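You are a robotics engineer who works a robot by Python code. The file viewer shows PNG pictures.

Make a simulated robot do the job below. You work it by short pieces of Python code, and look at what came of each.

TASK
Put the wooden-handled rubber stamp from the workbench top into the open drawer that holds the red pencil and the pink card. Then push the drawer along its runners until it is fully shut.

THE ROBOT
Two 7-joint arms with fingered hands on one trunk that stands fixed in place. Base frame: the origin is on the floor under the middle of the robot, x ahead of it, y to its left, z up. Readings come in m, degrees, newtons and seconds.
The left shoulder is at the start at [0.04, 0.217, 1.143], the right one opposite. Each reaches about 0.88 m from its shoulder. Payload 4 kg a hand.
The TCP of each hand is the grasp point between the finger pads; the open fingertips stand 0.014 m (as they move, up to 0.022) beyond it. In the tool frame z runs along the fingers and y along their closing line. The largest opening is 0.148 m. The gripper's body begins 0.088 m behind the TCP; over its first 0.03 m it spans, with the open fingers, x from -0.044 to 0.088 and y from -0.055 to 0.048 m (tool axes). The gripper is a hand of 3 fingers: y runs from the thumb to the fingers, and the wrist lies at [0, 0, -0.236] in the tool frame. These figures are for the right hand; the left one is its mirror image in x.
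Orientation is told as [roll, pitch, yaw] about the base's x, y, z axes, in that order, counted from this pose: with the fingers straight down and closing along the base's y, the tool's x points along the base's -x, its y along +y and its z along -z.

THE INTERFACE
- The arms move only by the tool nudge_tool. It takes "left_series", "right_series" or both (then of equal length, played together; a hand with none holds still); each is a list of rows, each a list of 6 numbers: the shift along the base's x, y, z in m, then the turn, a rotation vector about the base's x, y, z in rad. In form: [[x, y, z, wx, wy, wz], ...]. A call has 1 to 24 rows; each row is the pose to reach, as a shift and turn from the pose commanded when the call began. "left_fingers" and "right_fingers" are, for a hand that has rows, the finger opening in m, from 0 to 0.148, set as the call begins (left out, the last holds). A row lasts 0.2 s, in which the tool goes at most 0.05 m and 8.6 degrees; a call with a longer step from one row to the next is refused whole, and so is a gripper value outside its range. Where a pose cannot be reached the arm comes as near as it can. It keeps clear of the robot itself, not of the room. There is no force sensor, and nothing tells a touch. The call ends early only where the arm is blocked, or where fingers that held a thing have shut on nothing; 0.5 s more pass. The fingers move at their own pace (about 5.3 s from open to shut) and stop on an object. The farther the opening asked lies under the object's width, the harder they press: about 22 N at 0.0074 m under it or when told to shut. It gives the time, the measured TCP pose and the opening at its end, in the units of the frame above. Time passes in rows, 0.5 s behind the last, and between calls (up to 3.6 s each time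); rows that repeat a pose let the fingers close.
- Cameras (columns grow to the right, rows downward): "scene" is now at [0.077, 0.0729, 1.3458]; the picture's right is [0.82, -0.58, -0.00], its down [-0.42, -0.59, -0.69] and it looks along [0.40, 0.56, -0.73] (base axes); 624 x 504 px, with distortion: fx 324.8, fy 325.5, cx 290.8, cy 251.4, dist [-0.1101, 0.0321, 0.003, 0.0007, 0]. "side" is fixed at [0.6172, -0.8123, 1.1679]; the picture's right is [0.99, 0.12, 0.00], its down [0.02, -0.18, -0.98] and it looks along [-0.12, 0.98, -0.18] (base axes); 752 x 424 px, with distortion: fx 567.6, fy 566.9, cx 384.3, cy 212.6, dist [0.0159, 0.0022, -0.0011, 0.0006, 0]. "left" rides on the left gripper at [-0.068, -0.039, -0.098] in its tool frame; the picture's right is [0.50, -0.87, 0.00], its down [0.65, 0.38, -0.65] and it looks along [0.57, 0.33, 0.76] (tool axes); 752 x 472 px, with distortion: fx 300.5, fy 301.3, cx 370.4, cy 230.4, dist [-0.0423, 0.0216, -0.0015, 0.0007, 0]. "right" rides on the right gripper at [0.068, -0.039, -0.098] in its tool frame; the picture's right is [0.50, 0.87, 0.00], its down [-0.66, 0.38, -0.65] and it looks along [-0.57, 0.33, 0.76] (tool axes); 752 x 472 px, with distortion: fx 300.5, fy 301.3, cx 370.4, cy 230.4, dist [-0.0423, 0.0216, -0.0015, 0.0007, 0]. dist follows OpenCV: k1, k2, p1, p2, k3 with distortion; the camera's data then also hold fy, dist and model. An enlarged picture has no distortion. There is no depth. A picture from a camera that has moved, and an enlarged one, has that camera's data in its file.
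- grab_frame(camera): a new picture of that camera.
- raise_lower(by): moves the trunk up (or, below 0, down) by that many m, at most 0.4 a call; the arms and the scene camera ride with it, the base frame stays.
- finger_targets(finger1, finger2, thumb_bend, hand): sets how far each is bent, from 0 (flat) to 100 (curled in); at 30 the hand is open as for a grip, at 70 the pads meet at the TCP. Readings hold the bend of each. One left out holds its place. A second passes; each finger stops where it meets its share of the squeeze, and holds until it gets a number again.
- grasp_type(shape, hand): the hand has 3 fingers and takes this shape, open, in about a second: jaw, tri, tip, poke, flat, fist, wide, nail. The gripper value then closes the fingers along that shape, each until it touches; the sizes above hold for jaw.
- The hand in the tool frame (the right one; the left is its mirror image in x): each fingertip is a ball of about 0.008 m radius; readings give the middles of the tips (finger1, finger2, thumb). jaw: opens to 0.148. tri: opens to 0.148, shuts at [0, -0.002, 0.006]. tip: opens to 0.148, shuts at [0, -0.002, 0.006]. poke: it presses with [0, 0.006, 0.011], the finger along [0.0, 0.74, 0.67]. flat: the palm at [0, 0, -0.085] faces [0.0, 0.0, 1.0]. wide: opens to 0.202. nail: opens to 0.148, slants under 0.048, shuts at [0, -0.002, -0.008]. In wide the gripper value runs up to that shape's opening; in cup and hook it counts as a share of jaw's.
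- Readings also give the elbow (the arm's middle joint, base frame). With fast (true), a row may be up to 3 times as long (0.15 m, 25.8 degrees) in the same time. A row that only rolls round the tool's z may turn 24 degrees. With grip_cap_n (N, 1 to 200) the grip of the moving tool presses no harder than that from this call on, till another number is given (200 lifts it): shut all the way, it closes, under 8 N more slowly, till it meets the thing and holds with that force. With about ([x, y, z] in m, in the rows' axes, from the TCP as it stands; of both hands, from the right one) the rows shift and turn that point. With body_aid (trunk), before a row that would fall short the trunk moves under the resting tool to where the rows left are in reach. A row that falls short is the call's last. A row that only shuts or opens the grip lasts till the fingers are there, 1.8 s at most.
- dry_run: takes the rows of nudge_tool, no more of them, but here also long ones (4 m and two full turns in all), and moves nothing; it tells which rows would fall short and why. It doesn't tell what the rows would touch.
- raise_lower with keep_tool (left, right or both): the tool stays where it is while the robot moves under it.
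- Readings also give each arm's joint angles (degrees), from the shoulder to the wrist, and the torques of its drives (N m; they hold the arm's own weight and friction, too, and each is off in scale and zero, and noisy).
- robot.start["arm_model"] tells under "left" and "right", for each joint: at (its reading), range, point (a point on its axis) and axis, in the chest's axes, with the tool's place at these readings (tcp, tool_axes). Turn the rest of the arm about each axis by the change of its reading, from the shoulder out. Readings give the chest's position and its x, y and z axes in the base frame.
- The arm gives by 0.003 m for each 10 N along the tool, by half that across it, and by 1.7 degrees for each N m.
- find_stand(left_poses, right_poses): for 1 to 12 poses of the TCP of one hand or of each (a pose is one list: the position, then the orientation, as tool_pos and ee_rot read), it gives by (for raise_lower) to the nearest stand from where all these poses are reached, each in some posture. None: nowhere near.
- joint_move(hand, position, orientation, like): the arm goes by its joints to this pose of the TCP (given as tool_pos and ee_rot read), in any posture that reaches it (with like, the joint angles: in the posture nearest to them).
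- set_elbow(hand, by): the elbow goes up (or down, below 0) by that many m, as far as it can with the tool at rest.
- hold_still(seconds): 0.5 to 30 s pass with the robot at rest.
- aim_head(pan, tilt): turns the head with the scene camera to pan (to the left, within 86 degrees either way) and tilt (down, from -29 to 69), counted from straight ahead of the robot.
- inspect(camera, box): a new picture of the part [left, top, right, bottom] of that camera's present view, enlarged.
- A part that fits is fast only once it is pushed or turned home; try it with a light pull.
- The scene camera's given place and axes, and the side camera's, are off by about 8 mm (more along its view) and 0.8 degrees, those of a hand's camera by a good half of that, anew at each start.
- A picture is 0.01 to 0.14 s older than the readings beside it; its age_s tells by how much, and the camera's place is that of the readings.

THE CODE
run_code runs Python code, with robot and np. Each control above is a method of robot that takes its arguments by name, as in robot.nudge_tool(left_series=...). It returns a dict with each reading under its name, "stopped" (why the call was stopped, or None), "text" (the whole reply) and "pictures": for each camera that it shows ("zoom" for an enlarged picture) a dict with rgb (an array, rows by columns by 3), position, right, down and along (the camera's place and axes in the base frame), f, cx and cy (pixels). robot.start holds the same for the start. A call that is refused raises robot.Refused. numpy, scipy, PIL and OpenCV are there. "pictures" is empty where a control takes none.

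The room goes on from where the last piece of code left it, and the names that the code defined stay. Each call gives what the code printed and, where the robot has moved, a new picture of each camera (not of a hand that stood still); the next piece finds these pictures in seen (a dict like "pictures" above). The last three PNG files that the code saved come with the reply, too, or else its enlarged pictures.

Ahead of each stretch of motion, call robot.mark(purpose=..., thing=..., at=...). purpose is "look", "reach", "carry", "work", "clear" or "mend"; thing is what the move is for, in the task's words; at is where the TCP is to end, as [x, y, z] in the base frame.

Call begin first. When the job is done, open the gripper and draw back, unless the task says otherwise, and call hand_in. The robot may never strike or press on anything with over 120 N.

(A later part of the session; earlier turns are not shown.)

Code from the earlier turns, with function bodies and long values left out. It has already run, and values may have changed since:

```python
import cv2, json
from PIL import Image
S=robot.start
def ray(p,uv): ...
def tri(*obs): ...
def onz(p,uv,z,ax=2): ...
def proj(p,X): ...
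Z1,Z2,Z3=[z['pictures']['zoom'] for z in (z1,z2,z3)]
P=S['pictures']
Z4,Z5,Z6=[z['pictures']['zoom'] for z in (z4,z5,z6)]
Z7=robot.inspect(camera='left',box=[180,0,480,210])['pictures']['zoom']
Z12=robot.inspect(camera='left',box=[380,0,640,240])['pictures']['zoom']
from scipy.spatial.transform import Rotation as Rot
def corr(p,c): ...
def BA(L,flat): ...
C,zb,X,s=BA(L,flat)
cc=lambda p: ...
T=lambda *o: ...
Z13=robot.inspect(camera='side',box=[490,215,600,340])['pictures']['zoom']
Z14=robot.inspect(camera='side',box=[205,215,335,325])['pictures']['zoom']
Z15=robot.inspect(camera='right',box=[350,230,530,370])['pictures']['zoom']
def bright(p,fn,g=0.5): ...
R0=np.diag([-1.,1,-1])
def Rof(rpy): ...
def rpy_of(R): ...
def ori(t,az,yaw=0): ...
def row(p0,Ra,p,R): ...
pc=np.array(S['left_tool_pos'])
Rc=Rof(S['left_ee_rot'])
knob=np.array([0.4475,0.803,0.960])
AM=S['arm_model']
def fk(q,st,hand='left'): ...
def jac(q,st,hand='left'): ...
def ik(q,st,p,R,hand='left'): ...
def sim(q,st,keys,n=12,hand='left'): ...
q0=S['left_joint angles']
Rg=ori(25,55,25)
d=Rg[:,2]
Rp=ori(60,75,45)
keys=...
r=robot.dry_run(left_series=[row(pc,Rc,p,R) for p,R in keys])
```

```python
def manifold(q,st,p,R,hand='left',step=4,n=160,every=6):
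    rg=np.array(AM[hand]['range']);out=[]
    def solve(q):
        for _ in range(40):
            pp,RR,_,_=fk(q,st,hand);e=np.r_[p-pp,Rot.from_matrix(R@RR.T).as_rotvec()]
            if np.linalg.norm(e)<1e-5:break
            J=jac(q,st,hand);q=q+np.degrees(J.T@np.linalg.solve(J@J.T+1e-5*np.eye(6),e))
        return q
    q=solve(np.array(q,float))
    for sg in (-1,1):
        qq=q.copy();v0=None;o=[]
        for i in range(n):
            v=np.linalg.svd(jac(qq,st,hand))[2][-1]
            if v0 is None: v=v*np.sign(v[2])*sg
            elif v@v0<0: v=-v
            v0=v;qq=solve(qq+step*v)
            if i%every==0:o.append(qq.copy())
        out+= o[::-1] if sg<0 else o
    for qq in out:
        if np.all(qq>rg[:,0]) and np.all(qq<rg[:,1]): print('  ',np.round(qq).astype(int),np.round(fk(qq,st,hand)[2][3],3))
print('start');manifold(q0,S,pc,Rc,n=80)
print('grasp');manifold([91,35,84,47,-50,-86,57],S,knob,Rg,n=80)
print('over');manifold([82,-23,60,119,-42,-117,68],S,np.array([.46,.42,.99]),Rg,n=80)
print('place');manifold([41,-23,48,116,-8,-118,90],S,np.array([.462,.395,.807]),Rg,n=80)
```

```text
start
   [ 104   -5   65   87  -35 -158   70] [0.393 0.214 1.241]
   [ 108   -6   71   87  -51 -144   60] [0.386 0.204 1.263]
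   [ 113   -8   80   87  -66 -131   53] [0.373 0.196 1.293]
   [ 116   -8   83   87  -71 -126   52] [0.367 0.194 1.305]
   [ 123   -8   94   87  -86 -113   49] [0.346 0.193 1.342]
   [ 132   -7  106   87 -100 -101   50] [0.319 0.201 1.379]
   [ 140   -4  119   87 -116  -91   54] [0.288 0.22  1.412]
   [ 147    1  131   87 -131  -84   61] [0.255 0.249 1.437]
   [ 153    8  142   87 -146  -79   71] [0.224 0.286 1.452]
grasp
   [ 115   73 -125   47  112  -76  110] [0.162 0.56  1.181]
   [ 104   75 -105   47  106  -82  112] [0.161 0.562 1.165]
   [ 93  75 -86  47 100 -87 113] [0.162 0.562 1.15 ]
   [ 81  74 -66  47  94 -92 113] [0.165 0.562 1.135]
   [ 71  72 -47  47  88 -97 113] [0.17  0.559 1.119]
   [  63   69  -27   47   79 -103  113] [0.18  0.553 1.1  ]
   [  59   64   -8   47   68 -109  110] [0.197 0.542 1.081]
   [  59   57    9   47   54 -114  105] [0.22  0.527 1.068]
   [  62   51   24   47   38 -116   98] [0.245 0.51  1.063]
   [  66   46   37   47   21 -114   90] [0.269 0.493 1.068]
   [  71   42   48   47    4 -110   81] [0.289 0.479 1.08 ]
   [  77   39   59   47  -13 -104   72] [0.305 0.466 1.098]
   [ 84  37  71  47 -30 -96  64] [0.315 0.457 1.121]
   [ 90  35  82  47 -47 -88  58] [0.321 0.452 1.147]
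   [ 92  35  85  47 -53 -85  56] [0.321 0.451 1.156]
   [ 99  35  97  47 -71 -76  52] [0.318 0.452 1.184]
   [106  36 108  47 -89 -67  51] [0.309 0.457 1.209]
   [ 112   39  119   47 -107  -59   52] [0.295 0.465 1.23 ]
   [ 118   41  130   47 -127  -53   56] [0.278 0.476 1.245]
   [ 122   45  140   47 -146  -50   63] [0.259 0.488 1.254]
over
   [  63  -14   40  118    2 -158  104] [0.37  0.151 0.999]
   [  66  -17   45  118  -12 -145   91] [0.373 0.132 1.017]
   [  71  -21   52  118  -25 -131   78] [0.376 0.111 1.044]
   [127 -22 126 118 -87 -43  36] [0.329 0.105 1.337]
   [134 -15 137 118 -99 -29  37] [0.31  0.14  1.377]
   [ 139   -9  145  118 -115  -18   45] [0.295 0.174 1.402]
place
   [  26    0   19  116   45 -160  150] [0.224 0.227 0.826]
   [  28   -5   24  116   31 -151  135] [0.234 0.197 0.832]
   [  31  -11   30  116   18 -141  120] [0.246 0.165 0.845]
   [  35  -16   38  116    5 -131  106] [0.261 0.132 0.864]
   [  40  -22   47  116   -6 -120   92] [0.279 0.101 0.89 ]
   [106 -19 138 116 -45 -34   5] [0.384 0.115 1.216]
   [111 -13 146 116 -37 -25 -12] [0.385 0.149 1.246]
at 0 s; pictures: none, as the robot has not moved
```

```python
def ik(q,st,p,R,hand='left'):
    q=np.array(q,float);rg=np.array(AM[hand]['range'])+[2,-2]
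    for _ in range(30):
        pp,RR,_,_=fk(q,st,hand);e=np.r_[p-pp,Rot.from_matrix(R@RR.T).as_rotvec()]
        if np.linalg.norm(e)<1e-4:break
        J=jac(q,st,hand)
        for k in range(3):
            dq=np.degrees(J.T@np.linalg.solve(J@J.T+1e-4*np.eye(6),e))
            bad=((q<=rg[:,0]+1e-6)&(dq<0))|((q>=rg[:,1]-1e-6)&(dq>0))
            if not bad.any():break
            J[:,bad]=0
        q=np.clip(q+dq,rg[:,0],rg[:,1])
    return q,np.linalg.norm(e)
Rz=lambda a:Rot.from_euler('z',a,degrees=True).as_matrix()
Rg=ori(26,55,25);d=Rg[:,2];Rl=Rz(-39)@Rg
pl=np.array([.68,.357,.807])
keys=[(knob-0.08*d,Rg),(knob,Rg),(knob+[0,-.02,.06],Rg),([.60,.58,1.02],Rz(-20)@Rg),([.68,.36,.98],Rl),(pl,Rl),(pl-.08*Rl[:,2],Rl),([.66,.26,.9],ori(42,25,-14)),([.65,.19,.84],ori(58,50,-14)),([.645,.21,.795],ori(62,65,-14)),([.645,.35,.795],ori(62,65,-14)),([.645,.5,.795],ori(62,65,-14))]
sim(q0,S,keys)
r=robot.dry_run(left_series=[row(pc,Rc,p,R) for p,R in keys]);print(r['text'])
```

```text
[0.427 0.774 1.032] q [ 99.  28.  79.  62. -51. -93.  52.] elb [0.343 0.415 1.197] wr [0.368 0.69  1.244] 0.0
[0.448 0.803 0.96 ] q [ 91.  34.  83.  49. -49. -86.  55.] elb [0.325 0.447 1.15 ] wr [0.388 0.718 1.172] 0.0
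[0.448 0.783 1.02 ] q [ 98.  30.  80.  54. -52. -91.  56.] elb [0.336 0.427 1.188] wr [0.388 0.698 1.232] 0.0001
[0.6  0.58 1.02] q [ 96.   4.  82.  67. -49. -94.  51.] elb [0.4   0.271 1.185] wr [0.515 0.521 1.232] 0.0
[0.68 0.36 0.98] q [ 92. -19.  83.  73. -46. -92.  48.] elb [0.394 0.126 1.156] wr [0.581 0.332 1.192] 0.0
[0.68  0.357 0.807] q [ 74. -18.  84.  69. -38. -76.  42.] elb [0.384 0.133 1.049] wr [0.581 0.329 1.019] 0.0
[0.646 0.347 0.879] q [  69.  -21.   63.   84.  -19. -103.   54.] elb [0.371 0.111 1.027] wr [0.547 0.319 1.091] 0.0
[0.66 0.26 0.9 ] q [  46.  -21.   22.   95.   -4. -105.   81.] elb [0.305 0.097 0.921] wr [0.517 0.193 1.075] 0.0
[0.65 0.19 0.84] q [ 35. -21.  -3.  77. -36. -94. 107.] elb [0.259 0.085 0.881] wr [0.522 0.037 0.965] 0.0
[0.645 0.21  0.795] q [ 41. -20.  -1.  54. -45. -99. 120.] elb [0.286 0.091 0.903] wr [0.557 0.021 0.906] 0.0
[0.645 0.35  0.795] q [ 37.  -7.   1.  67. -36. -91. 105.] elb [0.28  0.173 0.87 ] wr [0.557 0.161 0.906] 0.0
[0.645 0.5   0.795] q [ 37.   8.   5.  65. -26. -81.  95.] elb [0.283 0.27  0.873] wr [0.557 0.311 0.906] 0.0
left hand would fall short: row 8 (row 8: the arm would meet the robot's body; short by 0.062 m and 11.0 degrees; another posture of the arm reaches the last pose; with body_aid the robot looks for a place from which the rows are in reach)
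left fingertips at the last pose, as now bent (base frame): [[0.713, 0.499, 0.842], [0.581, 0.547, 0.818], [0.644, 0.462, 0.723]]
at 0 s; pictures: scene, side
```

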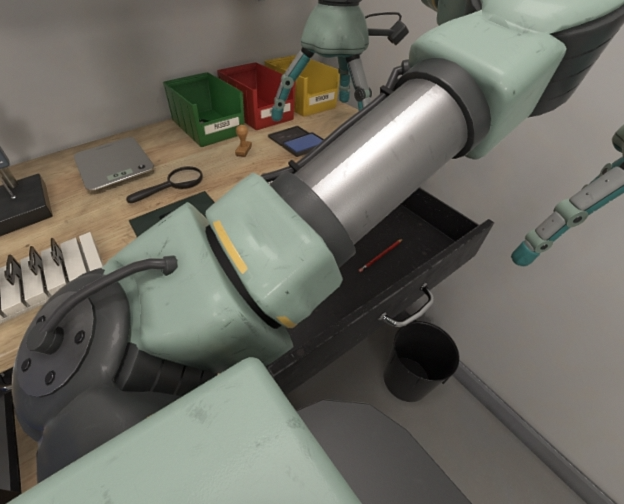

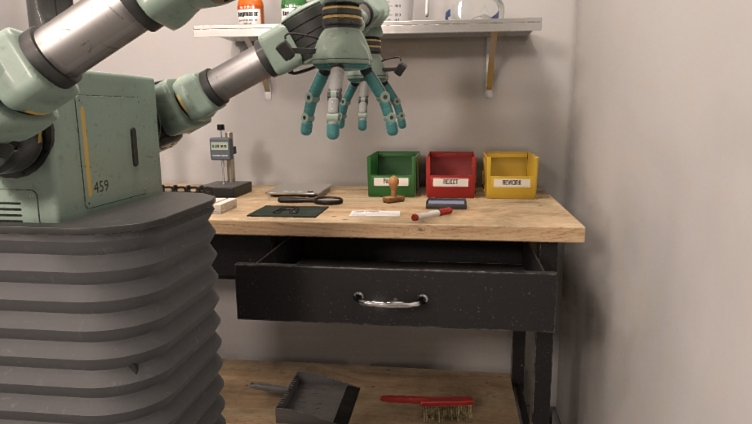

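```python
def vline(*obs):
    A=[];b=[]
    for p,uv in obs:
        o,dd=ray(p,uv);n=np.array([-dd[1],dd[0]]);n/=np.linalg.norm(n);A.append(n);b.append(n@o[:2])
    return np.linalg.lstsq(np.array(A),np.array(b),rcond=None)[0]
print('leg outer front edge',vline((cc(Z15),(401,280)),(cc(Z15),(410,321)),(cc(Z13),(418,100)),(cc(Z13),(416,180))))
for y in (.5,.515,.53,.545): print(y,onz(cc(Z14),(381,100),y,1),onz(cc(Z14),(393,100),y,1),onz(cc(Z14),(210,231),y,1),onz(cc(Z14),(210,245),y,1),onz(cc(Z13),(361,110),y,1))
for z in (1.02,): print([onz(cc(P['scene']),uv,z)[:2] for uv in [(300,410),(330,401),(370,405),(410,430),(450,470),(475,503)]])
Rq=ori(66,75,0)
keys=[(knob-0.08*d,Rg),(knob,Rg),(knob+[0,-.02,.06],Rg),([.60,.58,1.02],Rz(-20)@Rg),([.68,.36,.98],Rl),(pl,Rl),([.68,.35,.89],Rl),([.70,.26,.9],ori(42,45,-10)),([.67,.2,.85],ori(58,70,-5)),([.645,.22,.795],Rq),([.645,.35,.795],Rq),([.645,.5,.795],Rq)]
sim(q0,S,keys)
r=robot.dry_run(left_series=[row(pc,Rc,p,R) for p,R in keys],right_series=[[0.03,-.24,0,0,0,0]]*len(keys));print(r['text'])
sim(S['right_joint angles'],S,[(np.array(S['right_tool_pos'])+[.03,-.24,0],Rof(S['right_ee_rot']))],hand='right')
```

```text
leg outer front edge [0.86754619 0.55025357]
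0.5 [0.1778 0.5    0.847 ] [0.1858 0.5    0.8472] [0.058 0.5   0.756] [0.0574 0.5    0.7464] [0.8201 0.5    0.8465]
0.515 [0.1727 0.515  0.8433] [0.1808 0.515  0.8435] [0.0516 0.515  0.7513] [0.051  0.515  0.7416] [0.8223 0.515  0.8428]
0.53 [0.1677 0.53   0.8397] [0.1758 0.53   0.8399] [0.0451 0.53   0.7466] [0.0445 0.53   0.7368] [0.8246 0.53   0.8392]
0.545 [0.1626 0.545  0.8361] [0.1708 0.545  0.8362] [0.0387 0.545  0.7419] [0.0381 0.545  0.732 ] [0.8269 0.545  0.8355]
[array([0.1503, 0.1507]), array([0.1793, 0.1405]), array([0.2085, 0.1144]), array([0.2228, 0.0749]), array([0.2262, 0.0305]), array([0.2233, 0.0022])]
[0.427 0.774 1.032] q [ 99.  28.  79.  62. -51. -93.  52.] elb [0.343 0.415 1.197] wr [0.368 0.69  1.244] 0.0
[0.448 0.803 0.96 ] q [ 91.  34.  83.  49. -49. -86.  55.] elb [0.325 0.447 1.15 ] wr [0.388 0.718 1.172] 0.0
[0.448 0.783 1.02 ] q [ 98.  30.  80.  54. -52. -91.  56.] elb [0.336 0.427 1.188] wr [0.388 0.698 1.232] 0.0001
[0.6  0.58 1.02] q [ 96.   4.  82.  67. -49. -94.  51.] elb [0.4   0.271 1.185] wr [0.515 0.521 1.232] 0.0
[0.68 0.36 0.98] q [ 92. -19.  83.  73. -46. -92.  48.] elb [0.394 0.126 1.156] wr [0.581 0.332 1.192] 0.0
[0.68  0.357 0.807] q [ 74. -18.  84.  69. -38. -76.  42.] elb [0.384 0.133 1.049] wr [0.581 0.329 1.019] 0.0
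[0.68 0.35 0.89] q [ 82. -20.  84.  74. -42. -84.  45.] elb [0.39  0.118 1.1  ] wr [0.581 0.322 1.102] 0.0001
[0.7  0.26 0.9 ] q [ 55. -21.  23.  72. -25. -97.  91.] elb [0.337 0.097 0.965] wr [0.589 0.148 1.075] 0.0
[0.67 0.2  0.85] q [  54.  -21.    2.   43.  -37. -108.  130.] elb [0.333 0.087 0.965] wr [0.602 0.012 0.975] 0.0
[0.645 0.22  0.795] q [  52.  -19.    0.   28.  -43. -108.  147.] elb [0.331 0.097 0.956] wr [0.589 0.012 0.891] 0.0
[0.645 0.35  0.795] q [  44.   -7.   -1.   50.  -39. -100.  128.] elb [0.312 0.171 0.901] wr [0.589 0.142 0.891] 0.0
[0.645 0.5   0.795] q [ 44.   8.  -0.  50. -32. -88. 119.] elb [0.311 0.266 0.902] wr [0.589 0.292 0.891] 0.0
left hand would fall short: row 8, 9, 10, 11, 12 (row 8: joint 2, 3 at its end (1 is at the shoulder); short by 0.02 m and 5.0 degrees; another posture of the arm reaches the last pose; with body_aid the robot looks for a place from which the rows are in reach)
left fingertips at the last pose, as now bent (base frame): [[0.707, 0.511, 0.848], [0.571, 0.532, 0.814], [0.657, 0.467, 0.722]]
right fingertips at the last pose, as now bent (base frame): [[0.405, -0.129, 1.133], [0.547, -0.129, 1.133], [0.476, -0.252, 1.133]]
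[ 0.478 -0.169  1.138] q [ 125.   32. -102.   91. -101.  120.  107.] elb [ 0.308 -0.385  1.326] wr [ 0.478 -0.169  1.374] 0.0
at 0 s; pictures: scene, side
```

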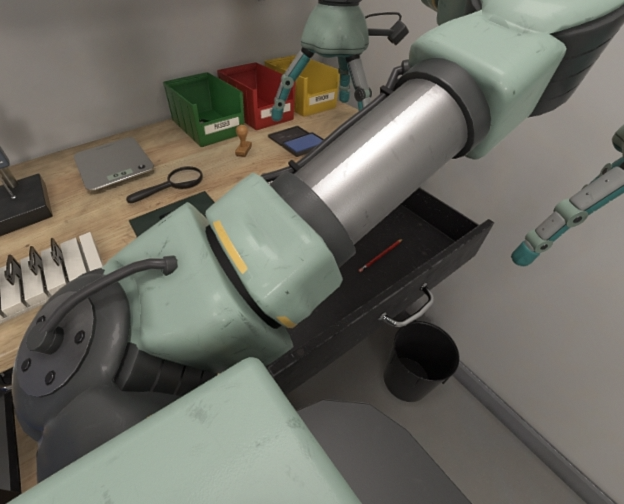

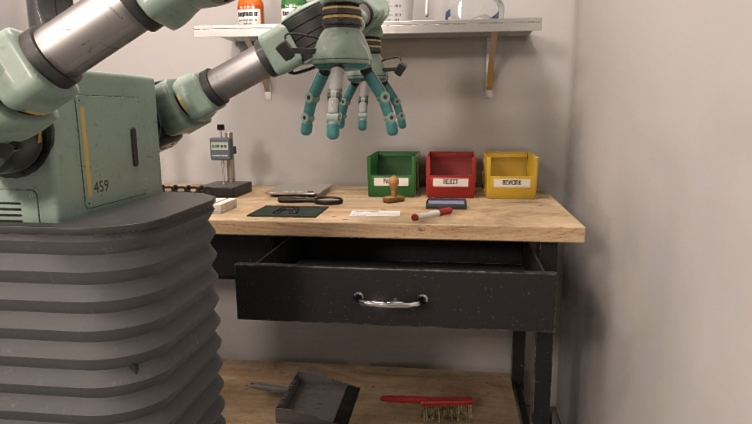

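```python
base=[(knob-0.08*d,Rg),(knob,Rg),(knob+[0,-.02,.06],Rg),([.60,.58,1.02],Rz(-20)@Rg),([.68,.36,.98],Rl),(pl,Rl),([.68,.35,.89],Rl)]
def test(keys,right=[0.03,-.2,0,0,0,0]):
    r=robot.dry_run(left_series=[row(pc,Rc,p,R) for p,R in keys],right_series=[right]*len(keys));print(r['text'].split('\n')[0])
A=[([.70,.25,.9],ori(30,50,-14)),([.68,.21,.85],ori(35,70,-14)),([.655,.225,.785],ori(40,80,-14)),([.655,.3,.78],ori(55,76,-14)),([.655,.4,.78],ori(70,70,-14)),([.655,.53,.78],ori(78,68,-14))]
test(base+A)
B=[([.70,.25,.9],ori(28,45,-14)),([.67,.21,.85],ori(30,70,-14)),([.64,.225,.785],ori(35,82,-14)),([.64,.3,.78],ori(52,80,-14)),([.64,.4,.78],ori(68,75,-14)),([.64,.53,.78],ori(78,70,-14))]
test(base+B)
q=np.array([100,-20,130,74,-85,-50,45.])
sim(ik(q,S,np.array(base[-1][0]),Rl)[0],S,A)
sim(ik(q,S,np.array(base[-1][0]),Rl)[0],S,B)
```

```text
every row is in reach
every row is in reach
[0.7  0.25 0.9 ] q [ 107.  -21.  145.   59. -148.  -44.   86.] elb [0.379 0.102 1.22 ] wr [0.626 0.161 1.104] 0.0024
[0.68 0.21 0.85] q [  93.  -21.  145.   35. -160.  -69.  113.] elb [0.388 0.102 1.136] wr [0.65  0.085 1.041] 0.0158
[0.655 0.225 0.785] q [  83.  -21.  141.   29. -162.  -75.  121.] elb [0.382 0.104 1.079] wr [0.635 0.076 0.964] 0.0066
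[0.655 0.3   0.78 ] q [  75.  -21.  121.   31. -162.  -67.  124.] elb [0.374 0.11  1.038] wr [0.623 0.113 0.91 ] 0.0148
[0.655 0.4   0.78 ] q [  64.  -21.   96.   44. -162.  -48.  128.] elb [0.355 0.114 0.988] wr [0.588 0.195 0.856] 0.0102
[0.655 0.53  0.78 ] q [  57.   -9.   84.   42. -162.  -38.  132.] elb [0.349 0.191 0.949] wr [0.569 0.316 0.829] 0.0
[0.7  0.25 0.9 ] q [ 108.  -21.  144.   62. -140.  -43.   79.] elb [0.378 0.103 1.225] wr [0.622 0.172 1.108] 0.0
[0.67 0.21 0.85] q [  96.  -21.  145.   40. -154.  -65.  106.] elb [0.387 0.102 1.154] wr [0.647 0.104 1.052] 0.0179
[0.64  0.225 0.785] q [  88.  -21.  145.   37. -161.  -69.  115.] elb [0.385 0.102 1.103] wr [0.633 0.094 0.975] 0.0124
[0.64 0.3  0.78] q [  78.  -21.  126.   34. -162.  -68.  121.] elb [0.377 0.109 1.051] wr [0.624 0.118 0.919] 0.0168
[0.64 0.4  0.78] q [  67.  -21.  102.   44. -162.  -52.  124.] elb [0.361 0.114 1.   ] wr [0.592 0.192 0.864] 0.0099
[0.64 0.53 0.78] q [  57.  -11.   85.   46. -162.  -37.  130.] elb [0.348 0.178 0.948] wr [0.561 0.313 0.829] 0.0
at 0 s; pictures: scene, side
```

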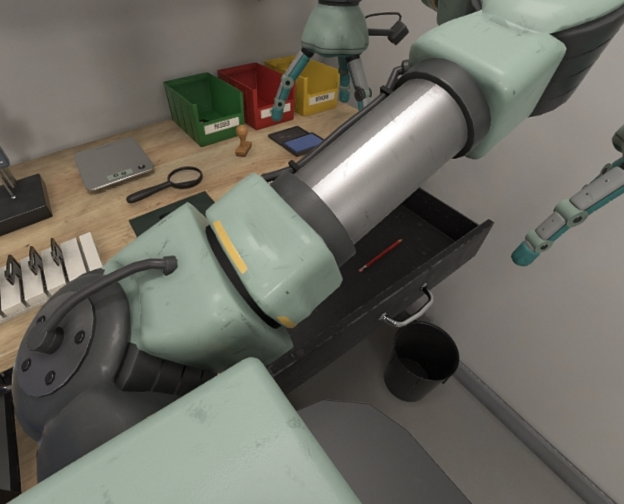

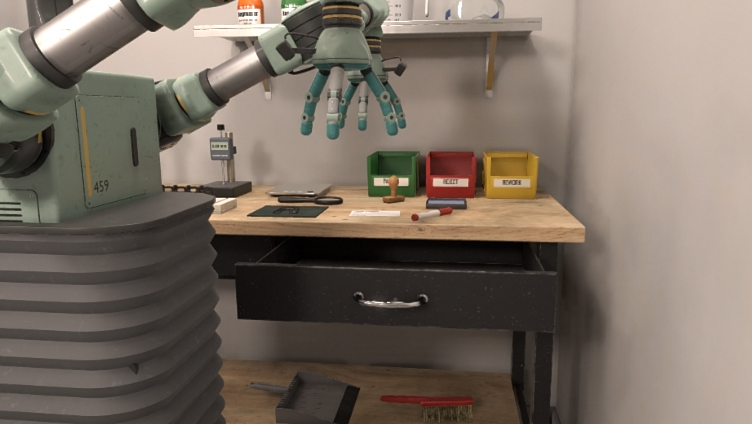

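```python
from scipy.interpolate import PchipInterpolator
def path(st,keys,n,hand='left',ease=0.3):
    p0=np.array(st[hand+'_tool_pos']);Ra=Rof(st[hand+'_ee_rot'])
    K=np.array([[0]*6]+[row(p0,Ra,p,R) for p,R in keys],float)
    dd=np.diff(K,axis=0);s=np.r_[0,np.cumsum(np.hypot(np.linalg.norm(dd[:,:3],axis=1),0.2*np.linalg.norm(dd[:,3:],axis=1)))]
    f=PchipInterpolator(s/s[-1],K)
    t=(np.arange(n)+.5)/n;v=np.minimum(1,np.minimum(t,1-t)/ease);u=np.cumsum(v)/v.sum()
    rows=f(u);st_=np.diff(np.vstack([np.zeros(6),rows]),axis=0)
    print('max step',np.linalg.norm(st_[:,:3],axis=1).max().round(4),np.degrees(np.linalg.norm(st_[:,3:],axis=1).max()).round(1))
    return rows.tolist()
def show(r):
    for k in ['stopped','time_s','left_tool_pos','left_ee_rot','left_width','left_bend','left_fingertips','left_joint angles','left_joint torques','left_elbow','chest position']: print(k,r.get(k))
pre=knob-0.08*d
ls=path(S,[([.42,.68,1.10],ori(19,55,18)),(pre,Rg)],13)
rs=path(S,[(np.array(S['right_tool_pos'])+[.03,-.2,0],Rof(S['right_ee_rot']))],13,hand='right')
robot.mark(purpose='reach',thing='wooden-handled rubber stamp',at=knob.tolist())
st=robot.nudge_tool(left_series=ls,right_series=rs,left_fingers=0.075);show(st);print(pre,rpy_of(Rg))
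```

```text
max step 0.0374 4.4
max step 0.0222 0.0
stopped None
time_s 4.0
left_tool_pos [0.4229, 0.7738, 1.0324]
left_ee_rot [13.9, -22.2, 22.3]
left_width 0.0749
left_bend [50.0, 50.0, 50.0]
left_fingertips [[-0.0393, 0.0232, 0.0066], [0.0394, 0.0233, 0.0055], [0.0003, -0.0462, 0.006]]
left_joint angles [100.2, 27.5, 79.8, 64.4, -51.8, -93.3, 49.3]
left_joint torques [15.76, -1.47, -5.15, -1.08, 0.2, 0.39, -0.21]
left_elbow [0.3438, 0.4124, 1.2027]
chest position [0.0045, 0.0021, 1.1417]
[0.42738485 0.77427259 1.03190352] [ 13.70500633 -22.31141924  22.28489139]
at 4 s; pictures: scene, right, left, side
```

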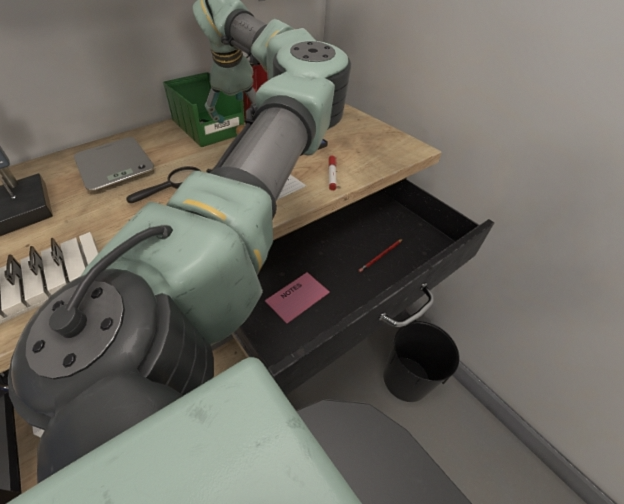

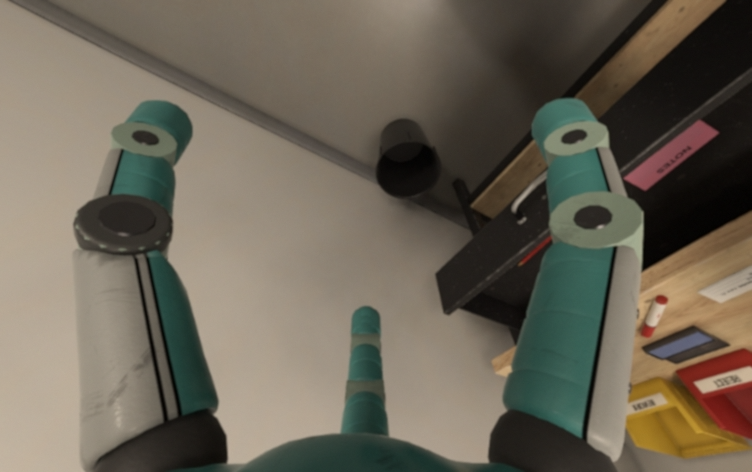

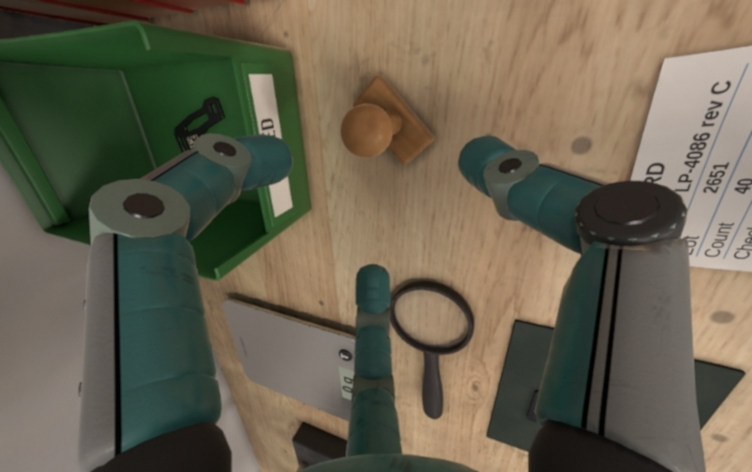

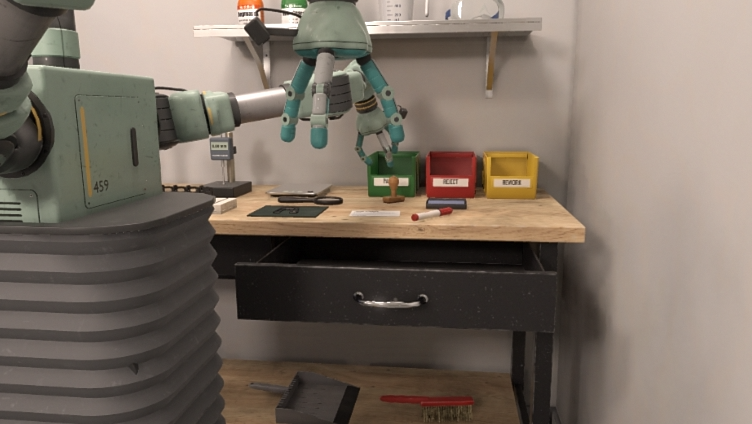

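```python
def zoom(c,box):
    p=robot.inspect(camera=c,box=box)['pictures']['zoom'];p['cam']=c;return p
for k in seen: seen[k]['cam']=k
P1=dict(seen)
print(fk(st['left_joint angles'],st)[0],st['right_tool_pos'])
print('knob proj',proj(P1['left'],knob),proj(cc(P1['left']),knob))
Y1=zoom('left',[300,60,460,180]);Y2=zoom('side',[330,90,450,215])
print(proj(Y1,knob),proj(cc(Y1),knob))
Rn=Rof(st['left_ee_rot']);pn=np.array(st['left_tool_pos'])
for t in st['left_fingertips']: print(np.round(pn+Rn@t,4),proj(cc(Y2),pn+Rn@t),proj(P1['left'],pn+Rn@t))
print('knot3',proj(cc(P1['left']),X['knot3']),'card_fr',proj(cc(P1['left']),X['card_fr']),'mat_fr',proj(cc(P1['left']),X['mat_fr']))
```

```text
[0.41801992 0.77278841 1.03673178] [0.4754, -0.1301, 1.1383]
knob proj [368.86664764 129.75965799] [369.98652408 131.67113707]
[332.53600754 275.96916823] [336.90139711 283.44300275]
[0.4477 0.81   1.0465] [389.68892861 203.84457293] [266.25369121 162.72372537]
[0.38   0.7821 1.0178] [306.42207249 240.17259273] [368.66264462 279.49318906]
[0.445  0.736  1.0166] [376.90404135 247.2093133 ] [472.98022972 161.6716108 ]
knot3 [582.90089103 144.83362173] card_fr [663.31469711  57.86371562] mat_fr [517.1673546 320.6209196]
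at 4 s; pictures: 034_zoom.png, 035_zoom.png
```

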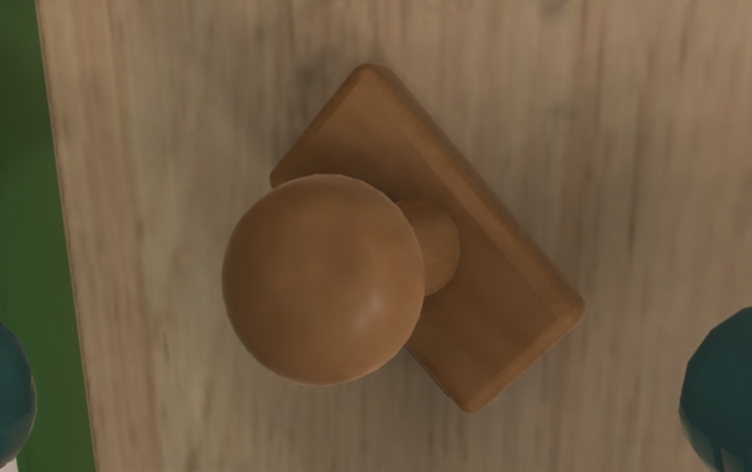

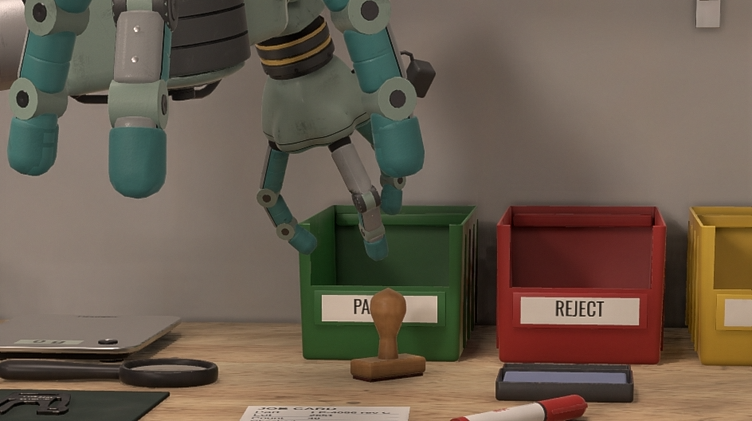

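```python
print(onz(Y1,(323.5,279),0.9615),onz(cc(Y1),(323.5,279),0.9615))
g=np.array([0.4478,0.8043,0.956])-0.006*d
st=robot.nudge_tool(left_series=path(st,[(g,Rg)],5),left_fingers=0.06);show(st);print(g)
Y3=zoom('left',[250,130,490,330]);Y4=zoom('side',[345,140,445,215])
Rn=Rof(st['left_ee_rot']);pn=np.array(st['left_tool_pos'])
print(proj(Y3,[0.4478,0.8043,0.9615]),proj(cc(Y3),[0.4478,0.8043,0.9615]))
```

```text
[0.4473 0.8039 0.9615] [0.4484 0.8046 0.9615]
max step 0.0218 0.1
stopped None
time_s 5.5
left_tool_pos [0.4493, 0.8014, 0.9618]
left_ee_rot [13.5, -22.5, 22.3]
left_width 0.0601
left_bend [54.0, 54.0, 54.0]
left_fingertips [[-0.0338, 0.0194, 0.0056], [0.033, 0.0191, 0.0057], [-0.0004, -0.0377, 0.0066]]
left_joint angles [91.8, 33.1, 84.2, 51.8, -49.5, -85.6, 53.4]
left_joint torques [14.97, 1.01, -4.27, -0.37, 0.26, 0.61, -0.21]
left_elbow [0.3286, 0.4415, 1.1543]
chest position [0.0046, 0.0023, 1.1417]
[0.44629136 0.80214544 0.96139276]
[356.61817975 215.20176332] [359.74880377 221.85463268]
at 5 s; pictures: scene, left, side, 037_zoom.png, 038_zoom.png
```

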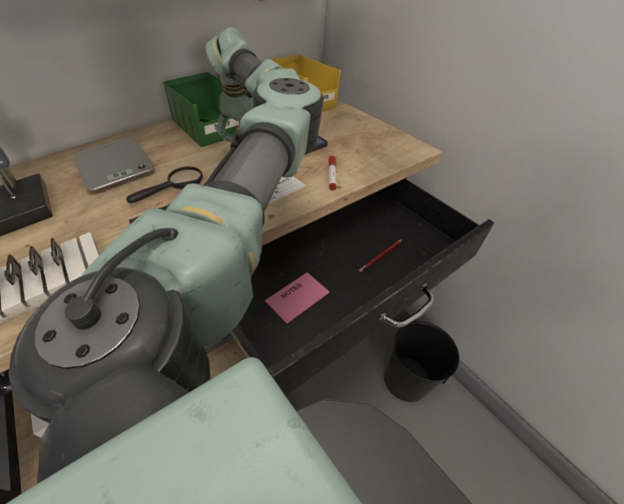

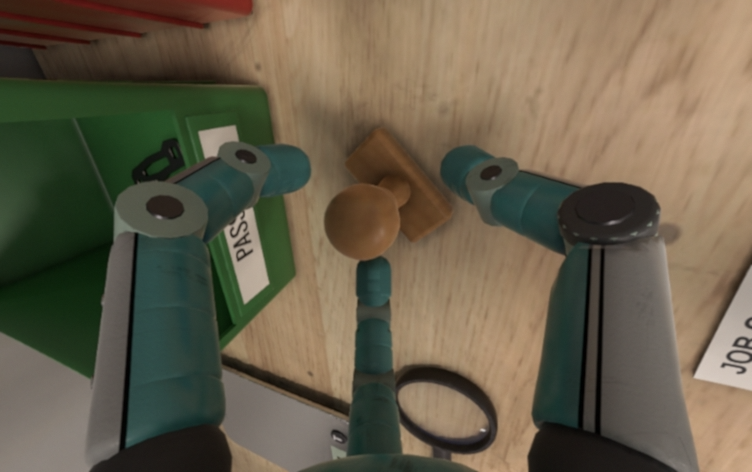

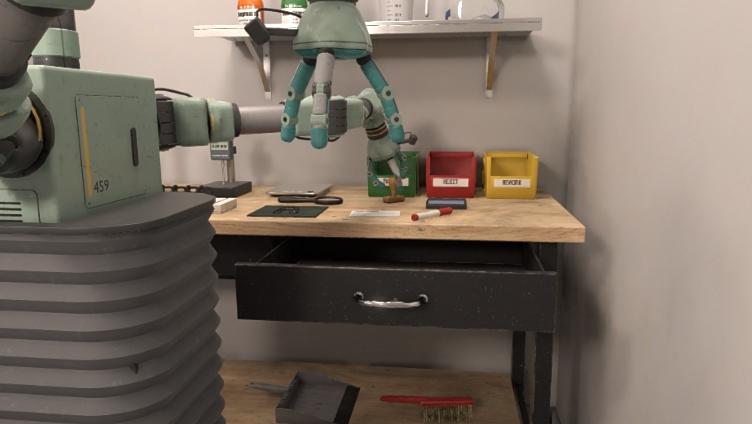

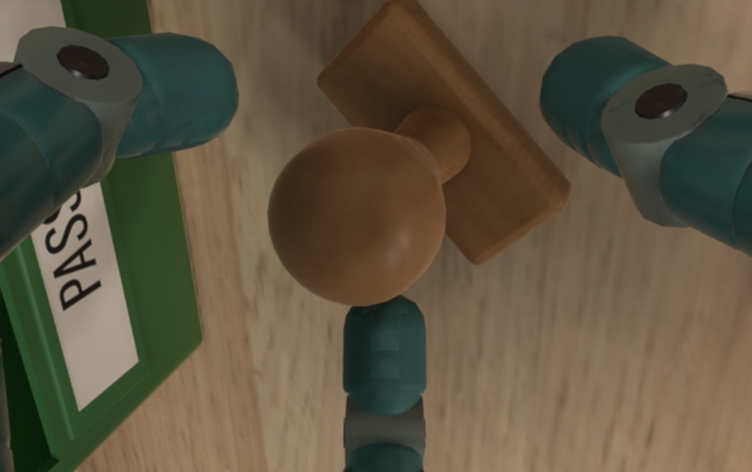

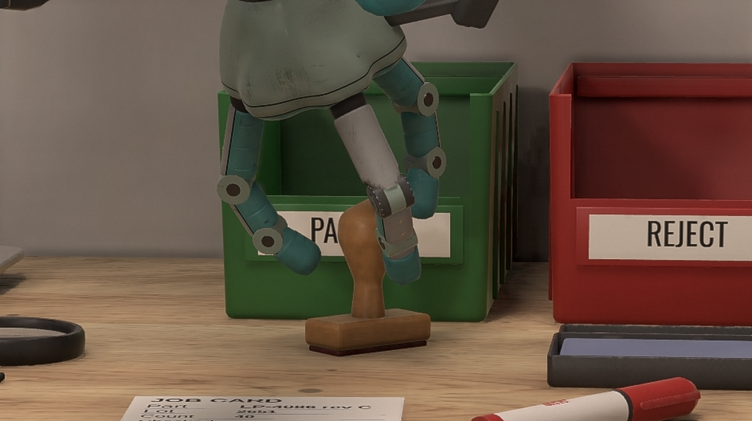

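```python
e=g-np.array(st['left_tool_pos'])
st=robot.nudge_tool(left_series=[[float(e[0]),float(e[1]),0,0,0,0]]*6,left_fingers=0.0,grip_cap_n=12);show(st)
Y3=zoom('left',[250,110,490,310]);Y4=zoom('side',[345,140,445,215])
```

```text
stopped None
time_s 7.2
left_tool_pos [0.4467, 0.8009, 0.9631]
left_ee_rot [13.7, -22.7, 22.2]
left_width 0.0258
left_bend [62.0, 62.0, 64.0]
left_fingertips [[-0.0196, 0.0121, 0.0059], [0.0203, 0.0109, 0.0055], [0.0006, -0.0186, 0.006]]
left_joint angles [92.0, 33.2, 84.1, 52.3, -49.4, -85.9, 52.9]
left_joint torques [14.97, 0.19, -4.72, -1.45, 0.27, 0.65, -0.23]
left_elbow [0.3277, 0.4396, 1.1562]
chest position [0.0047, 0.0024, 1.1417]
at 7 s; pictures: scene, left, side, 041_zoom.png, 042_zoom.png
```

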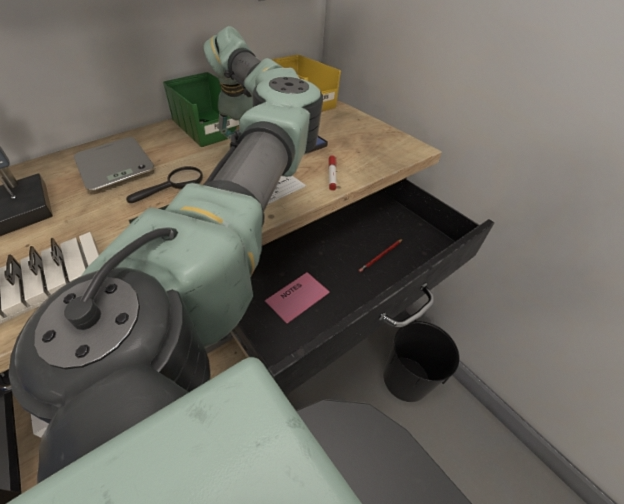

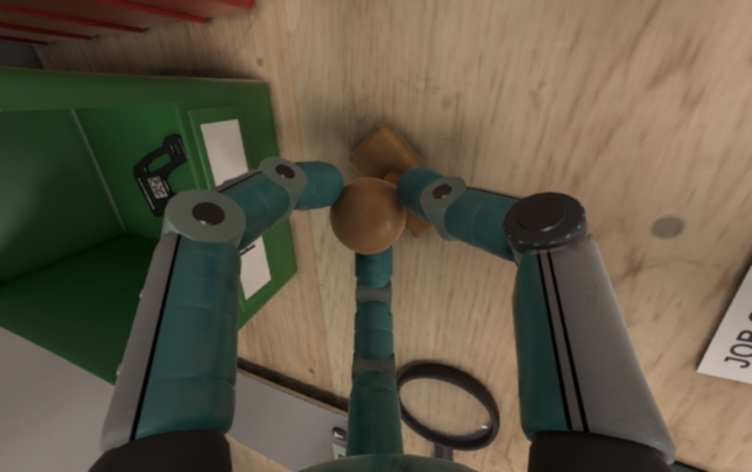

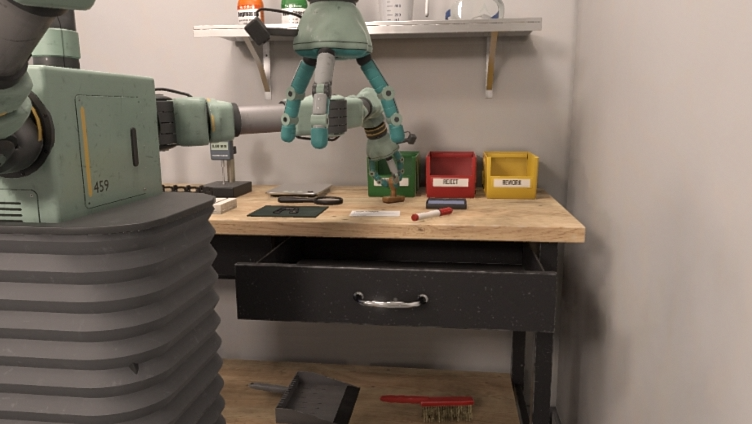

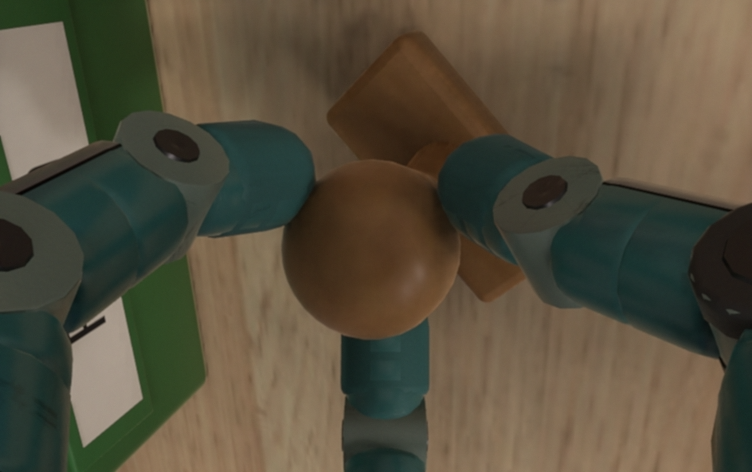

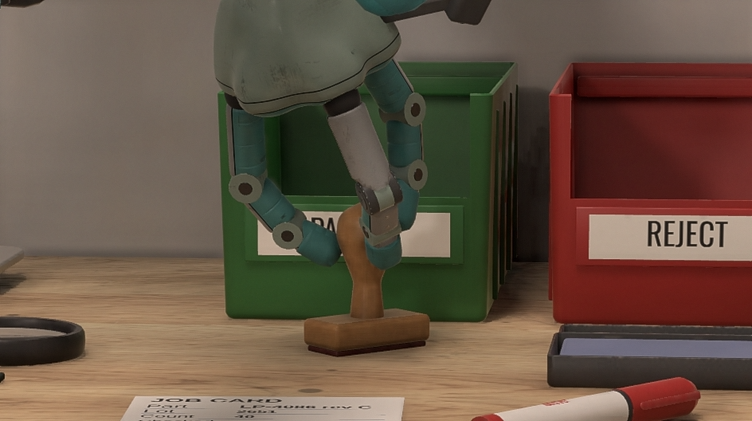

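```python
gz=st['left_tool_pos'][2]-0.8995;Yhold=Y3;st_grasp=st
pc=np.array(st['left_tool_pos']);Rc=Rof(st['left_ee_rot'])
Rl=Rz(-48)@Rg;pl=np.array([.733,.372,.747+gz])
def test(keys):
    r=robot.dry_run(left_series=[row(pc,Rc,p,R) for p,R in keys]);print(r['text'].split('\n')[0])
carry=[(pc+[0.002,-.01,.045],Rg),([.52,.715,1.025],Rz(-9)@Rg),([.65,.55,1.02],Rz(-29)@Rg),([.728,.39,.985],Rz(-46)@Rg),([.733,.372,.89],Rl)]
rest=[(pl,Rl),([.725,.365,.90],Rl),([.71,.26,.91],ori(30,45,-18)),([.68,.2,.86],ori(33,68,-14)),([.66,.215,.79],ori(38,78,-14)),([.66,.3,.78],ori(55,76,-14)),([.66,.4,.78],ori(70,70,-14)),([.66,.535,.78],ori(76,68,-14))]
test(carry+rest)
Y5=zoom('scene',[330,160,510,305]);bright(Y5,'a.png',.6)
im=cv2.imread('a.png')
c=pl[:2]+0.002*Rl[:2,2]/np.linalg.norm(Rl[:2,2]);a=np.radians(43-48)
pts=[c+np.array([[np.cos(a),-np.sin(a)],[np.sin(a),np.cos(a)]])@v for v in [(.031,.015),(.031,-.015),(-.031,-.015),(-.031,.015)]]
cv2.polylines(im,[np.array([proj(cc(Y5),[*v,.747]) for v in pts]).round().astype(np.int32)],True,(0,255,0),1);cv2.imwrite('a.png',im)
Y6=zoom('scene',[255,255,345,330])
for v in [[0.415,0.3838,.748],[0.4083,0.4602,.748],X['pink2'],X['pink1']]: print(proj(cc(Y6),v))
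Image.fromarray(Y6['rgb']).save('b.png')
```

```text
every row is in reach
[505.78698136 248.1281672 ]
[354.42549459 115.99944155]
[ 71.51946616 305.72128968]
[219.35620952 458.92109328]
at 7 s; pictures: scene, side, a.png, b.png
```

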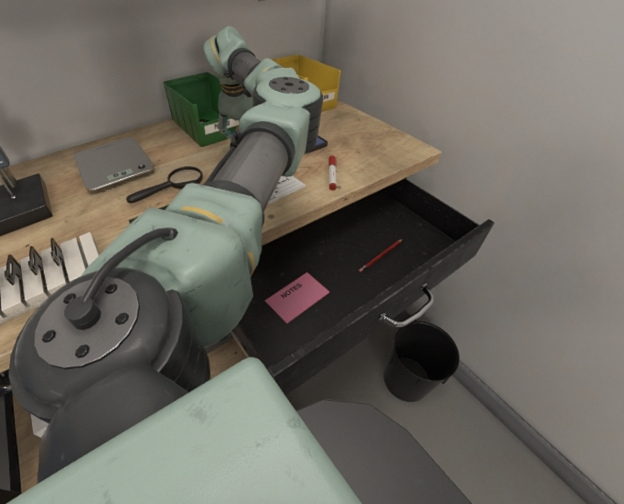

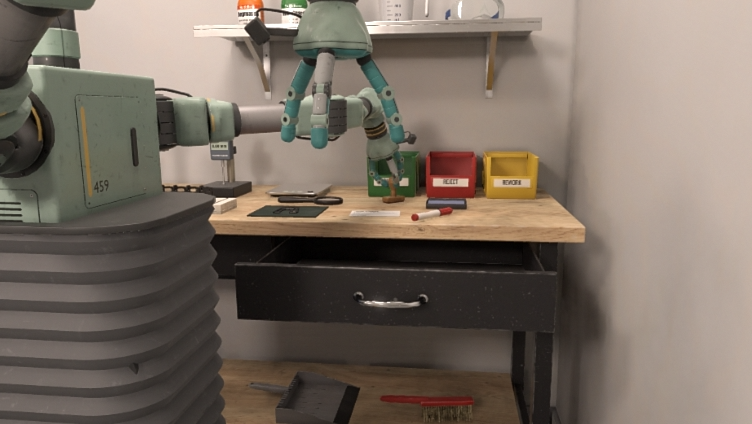

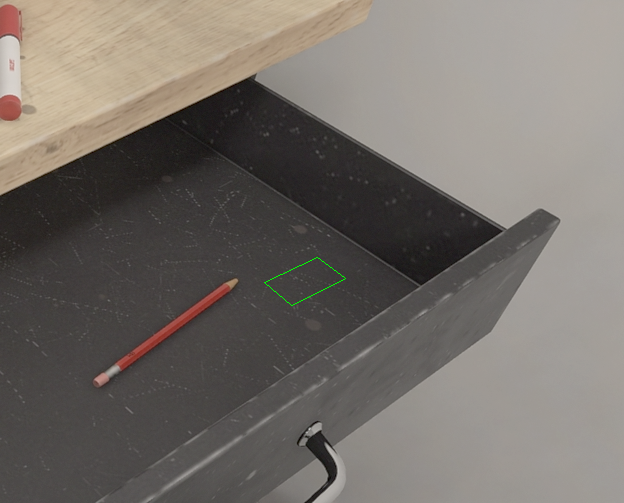

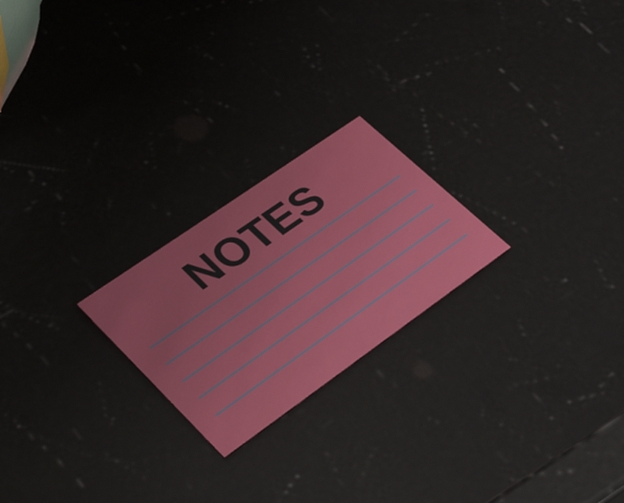

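```python
print('right wall',onz(cc(Y5),(260,180),.747),onz(cc(Y5),(418,285),.747),onz(cc(Y5),(258,81),.85),onz(cc(Y5),(503,230),.85))
ls=path(st,carry,24,ease=0.25)
print(robot.dry_run(left_series=ls)['text'].split('\n')[0])
robot.mark(purpose='carry',thing='wooden-handled rubber stamp',at=pl.tolist())
st=robot.nudge_tool(left_series=ls);show(st)
Y3=zoom('left',[250,110,490,310]);Y4=zoom('side',[420,160,600,300])
```

```text
right wall [0.8078 0.4803 0.747 ] [0.8071 0.3151 0.747 ] [0.7853 0.4996 0.85  ] [0.7819 0.273  0.85  ]
max step 0.0421 3.9
every row is in reach
stopped None
time_s 13.2
left_tool_pos [0.7313, 0.3712, 0.8894]
left_ee_rot [13.8, -22.2, -25.9]
left_width 0.0248
left_bend [63.0, 63.0, 63.0]
left_fingertips [[-0.0181, 0.0096, 0.0064], [0.0186, 0.0108, 0.0056], [0.0004, -0.0178, 0.0058]]
left_joint angles [83.7, -9.4, 83.2, 54.0, -41.1, -83.2, 44.0]
left_joint torques [24.24, 0.67, -4.12, -0.5, 0.32, 0.46, -0.3]
left_elbow [0.4037, 0.1874, 1.1053]
chest position [0.0059, 0.0012, 1.1423]
at 13 s; pictures: scene, left, side, 050_zoom.png, 051_zoom.png
```

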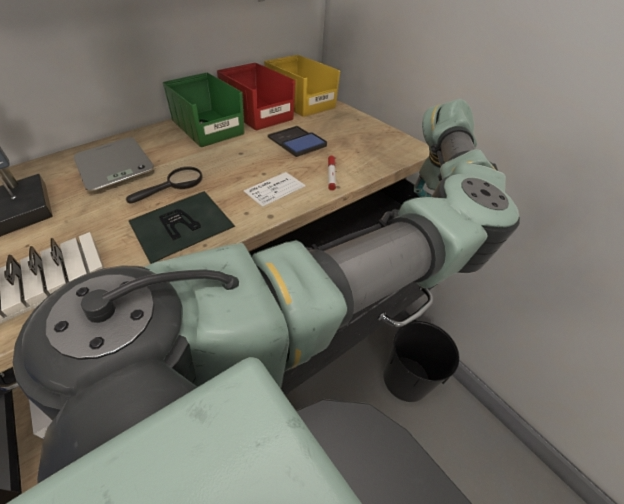

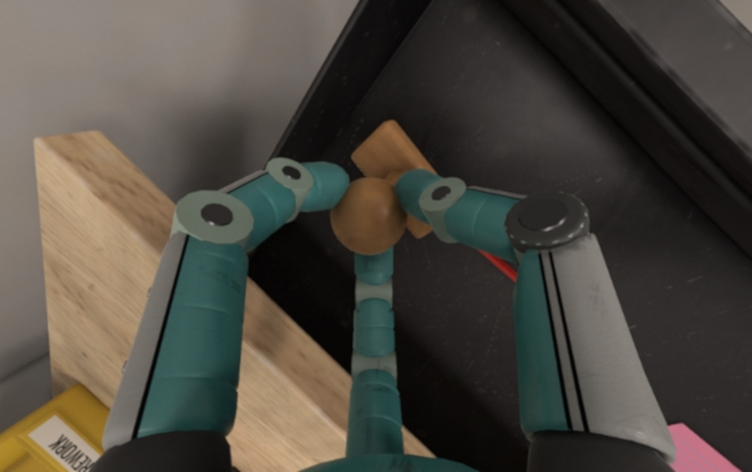

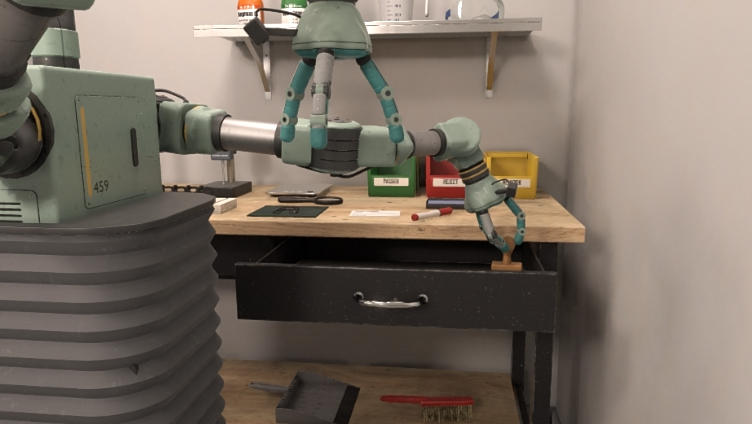

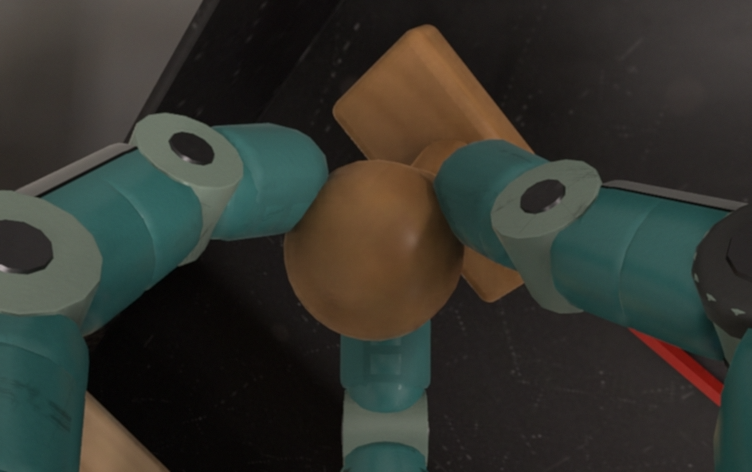

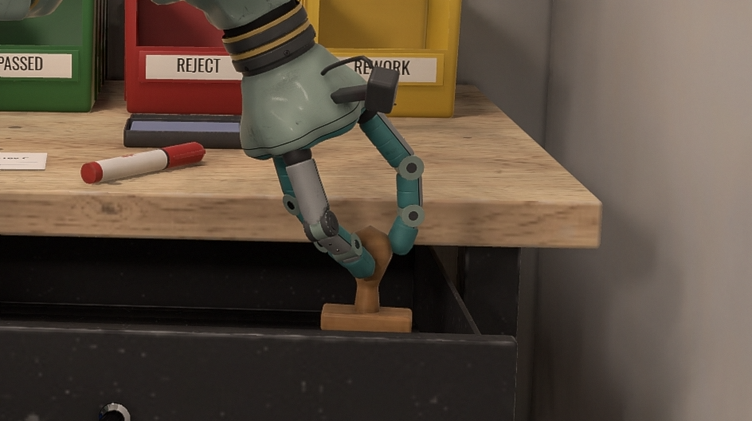

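```python
for k in seen: seen[k]['cam']=k
P2=dict(seen)
Y7=zoom('left',[620,360,752,472]);Y8=zoom('left',[260,0,560,190])
for v in [[0.415,0.3838,.748],[0.4083,0.4602,.748]]: print(proj(cc(Y7),v))
print('pen',proj(cc(P2['left']),X['pen_tip']),proj(cc(Y3),X['pen_tip']),proj(cc(Y3),X['pen_tip']*.7+.3*X['pen_end']),proj(cc(Y3),X['pen_tip']*.55+.45*X['pen_end']))
print('wall top', T((Y5,(503,230)),(Z15,(152,186))), onz(cc(Z13),(374,188),.835),onz(cc(Z13),(320,92),.835),onz(cc(Z14),(325,184),.835),onz(cc(Z14),(455,83),.835))
im=(255*(P2['left']['rgb']/255.)**.55).astype(np.uint8).copy()
def line(im,p,a,b,col):
    pts=np.array([proj(p,np.array(a)*(1-s)+np.array(b)*s) for s in np.linspace(0,1,20)]).round().astype(np.int32);cv2.polylines(im,[pts],False,col,1)
p=cc(P2['left'])
line(im,p,[.807,.275,.747],[.807,.5,.747],(0,255,0));line(im,p,[.807,.275,.835],[.807,.5,.835],(255,255,0));line(im,p,[.807,.275,.747],[.5,.275,.747],(0,255,255));line(im,p,[.807,.267,.857],[.6,.267,.857],(255,0,255));line(im,p,[.912,.49,.9],[.6,.49,.9],(255,0,0))
Image.fromarray(im).save('a.png');bright(Y7,'b.png',.7);bright(Y8,'c.png',.5)
```

```text
[433.18557117 256.487538  ]
[ 81.27168285 340.66077282]
pen [448.24689402 214.41858344] [559.71039628 246.29851609] [667.26649122 339.25117936] [721.25606219 385.91031488]
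wall top (array([0.7979, 0.2785, 0.8409]), [0.0022, 0.0022]) [0.8066 0.3467 0.835 ] [0.8051 0.6004 0.835 ] [0.1955 0.3434 0.835 ] [0.1959 0.6039 0.835 ]
at 13 s; pictures: a.png, b.png, c.png
```

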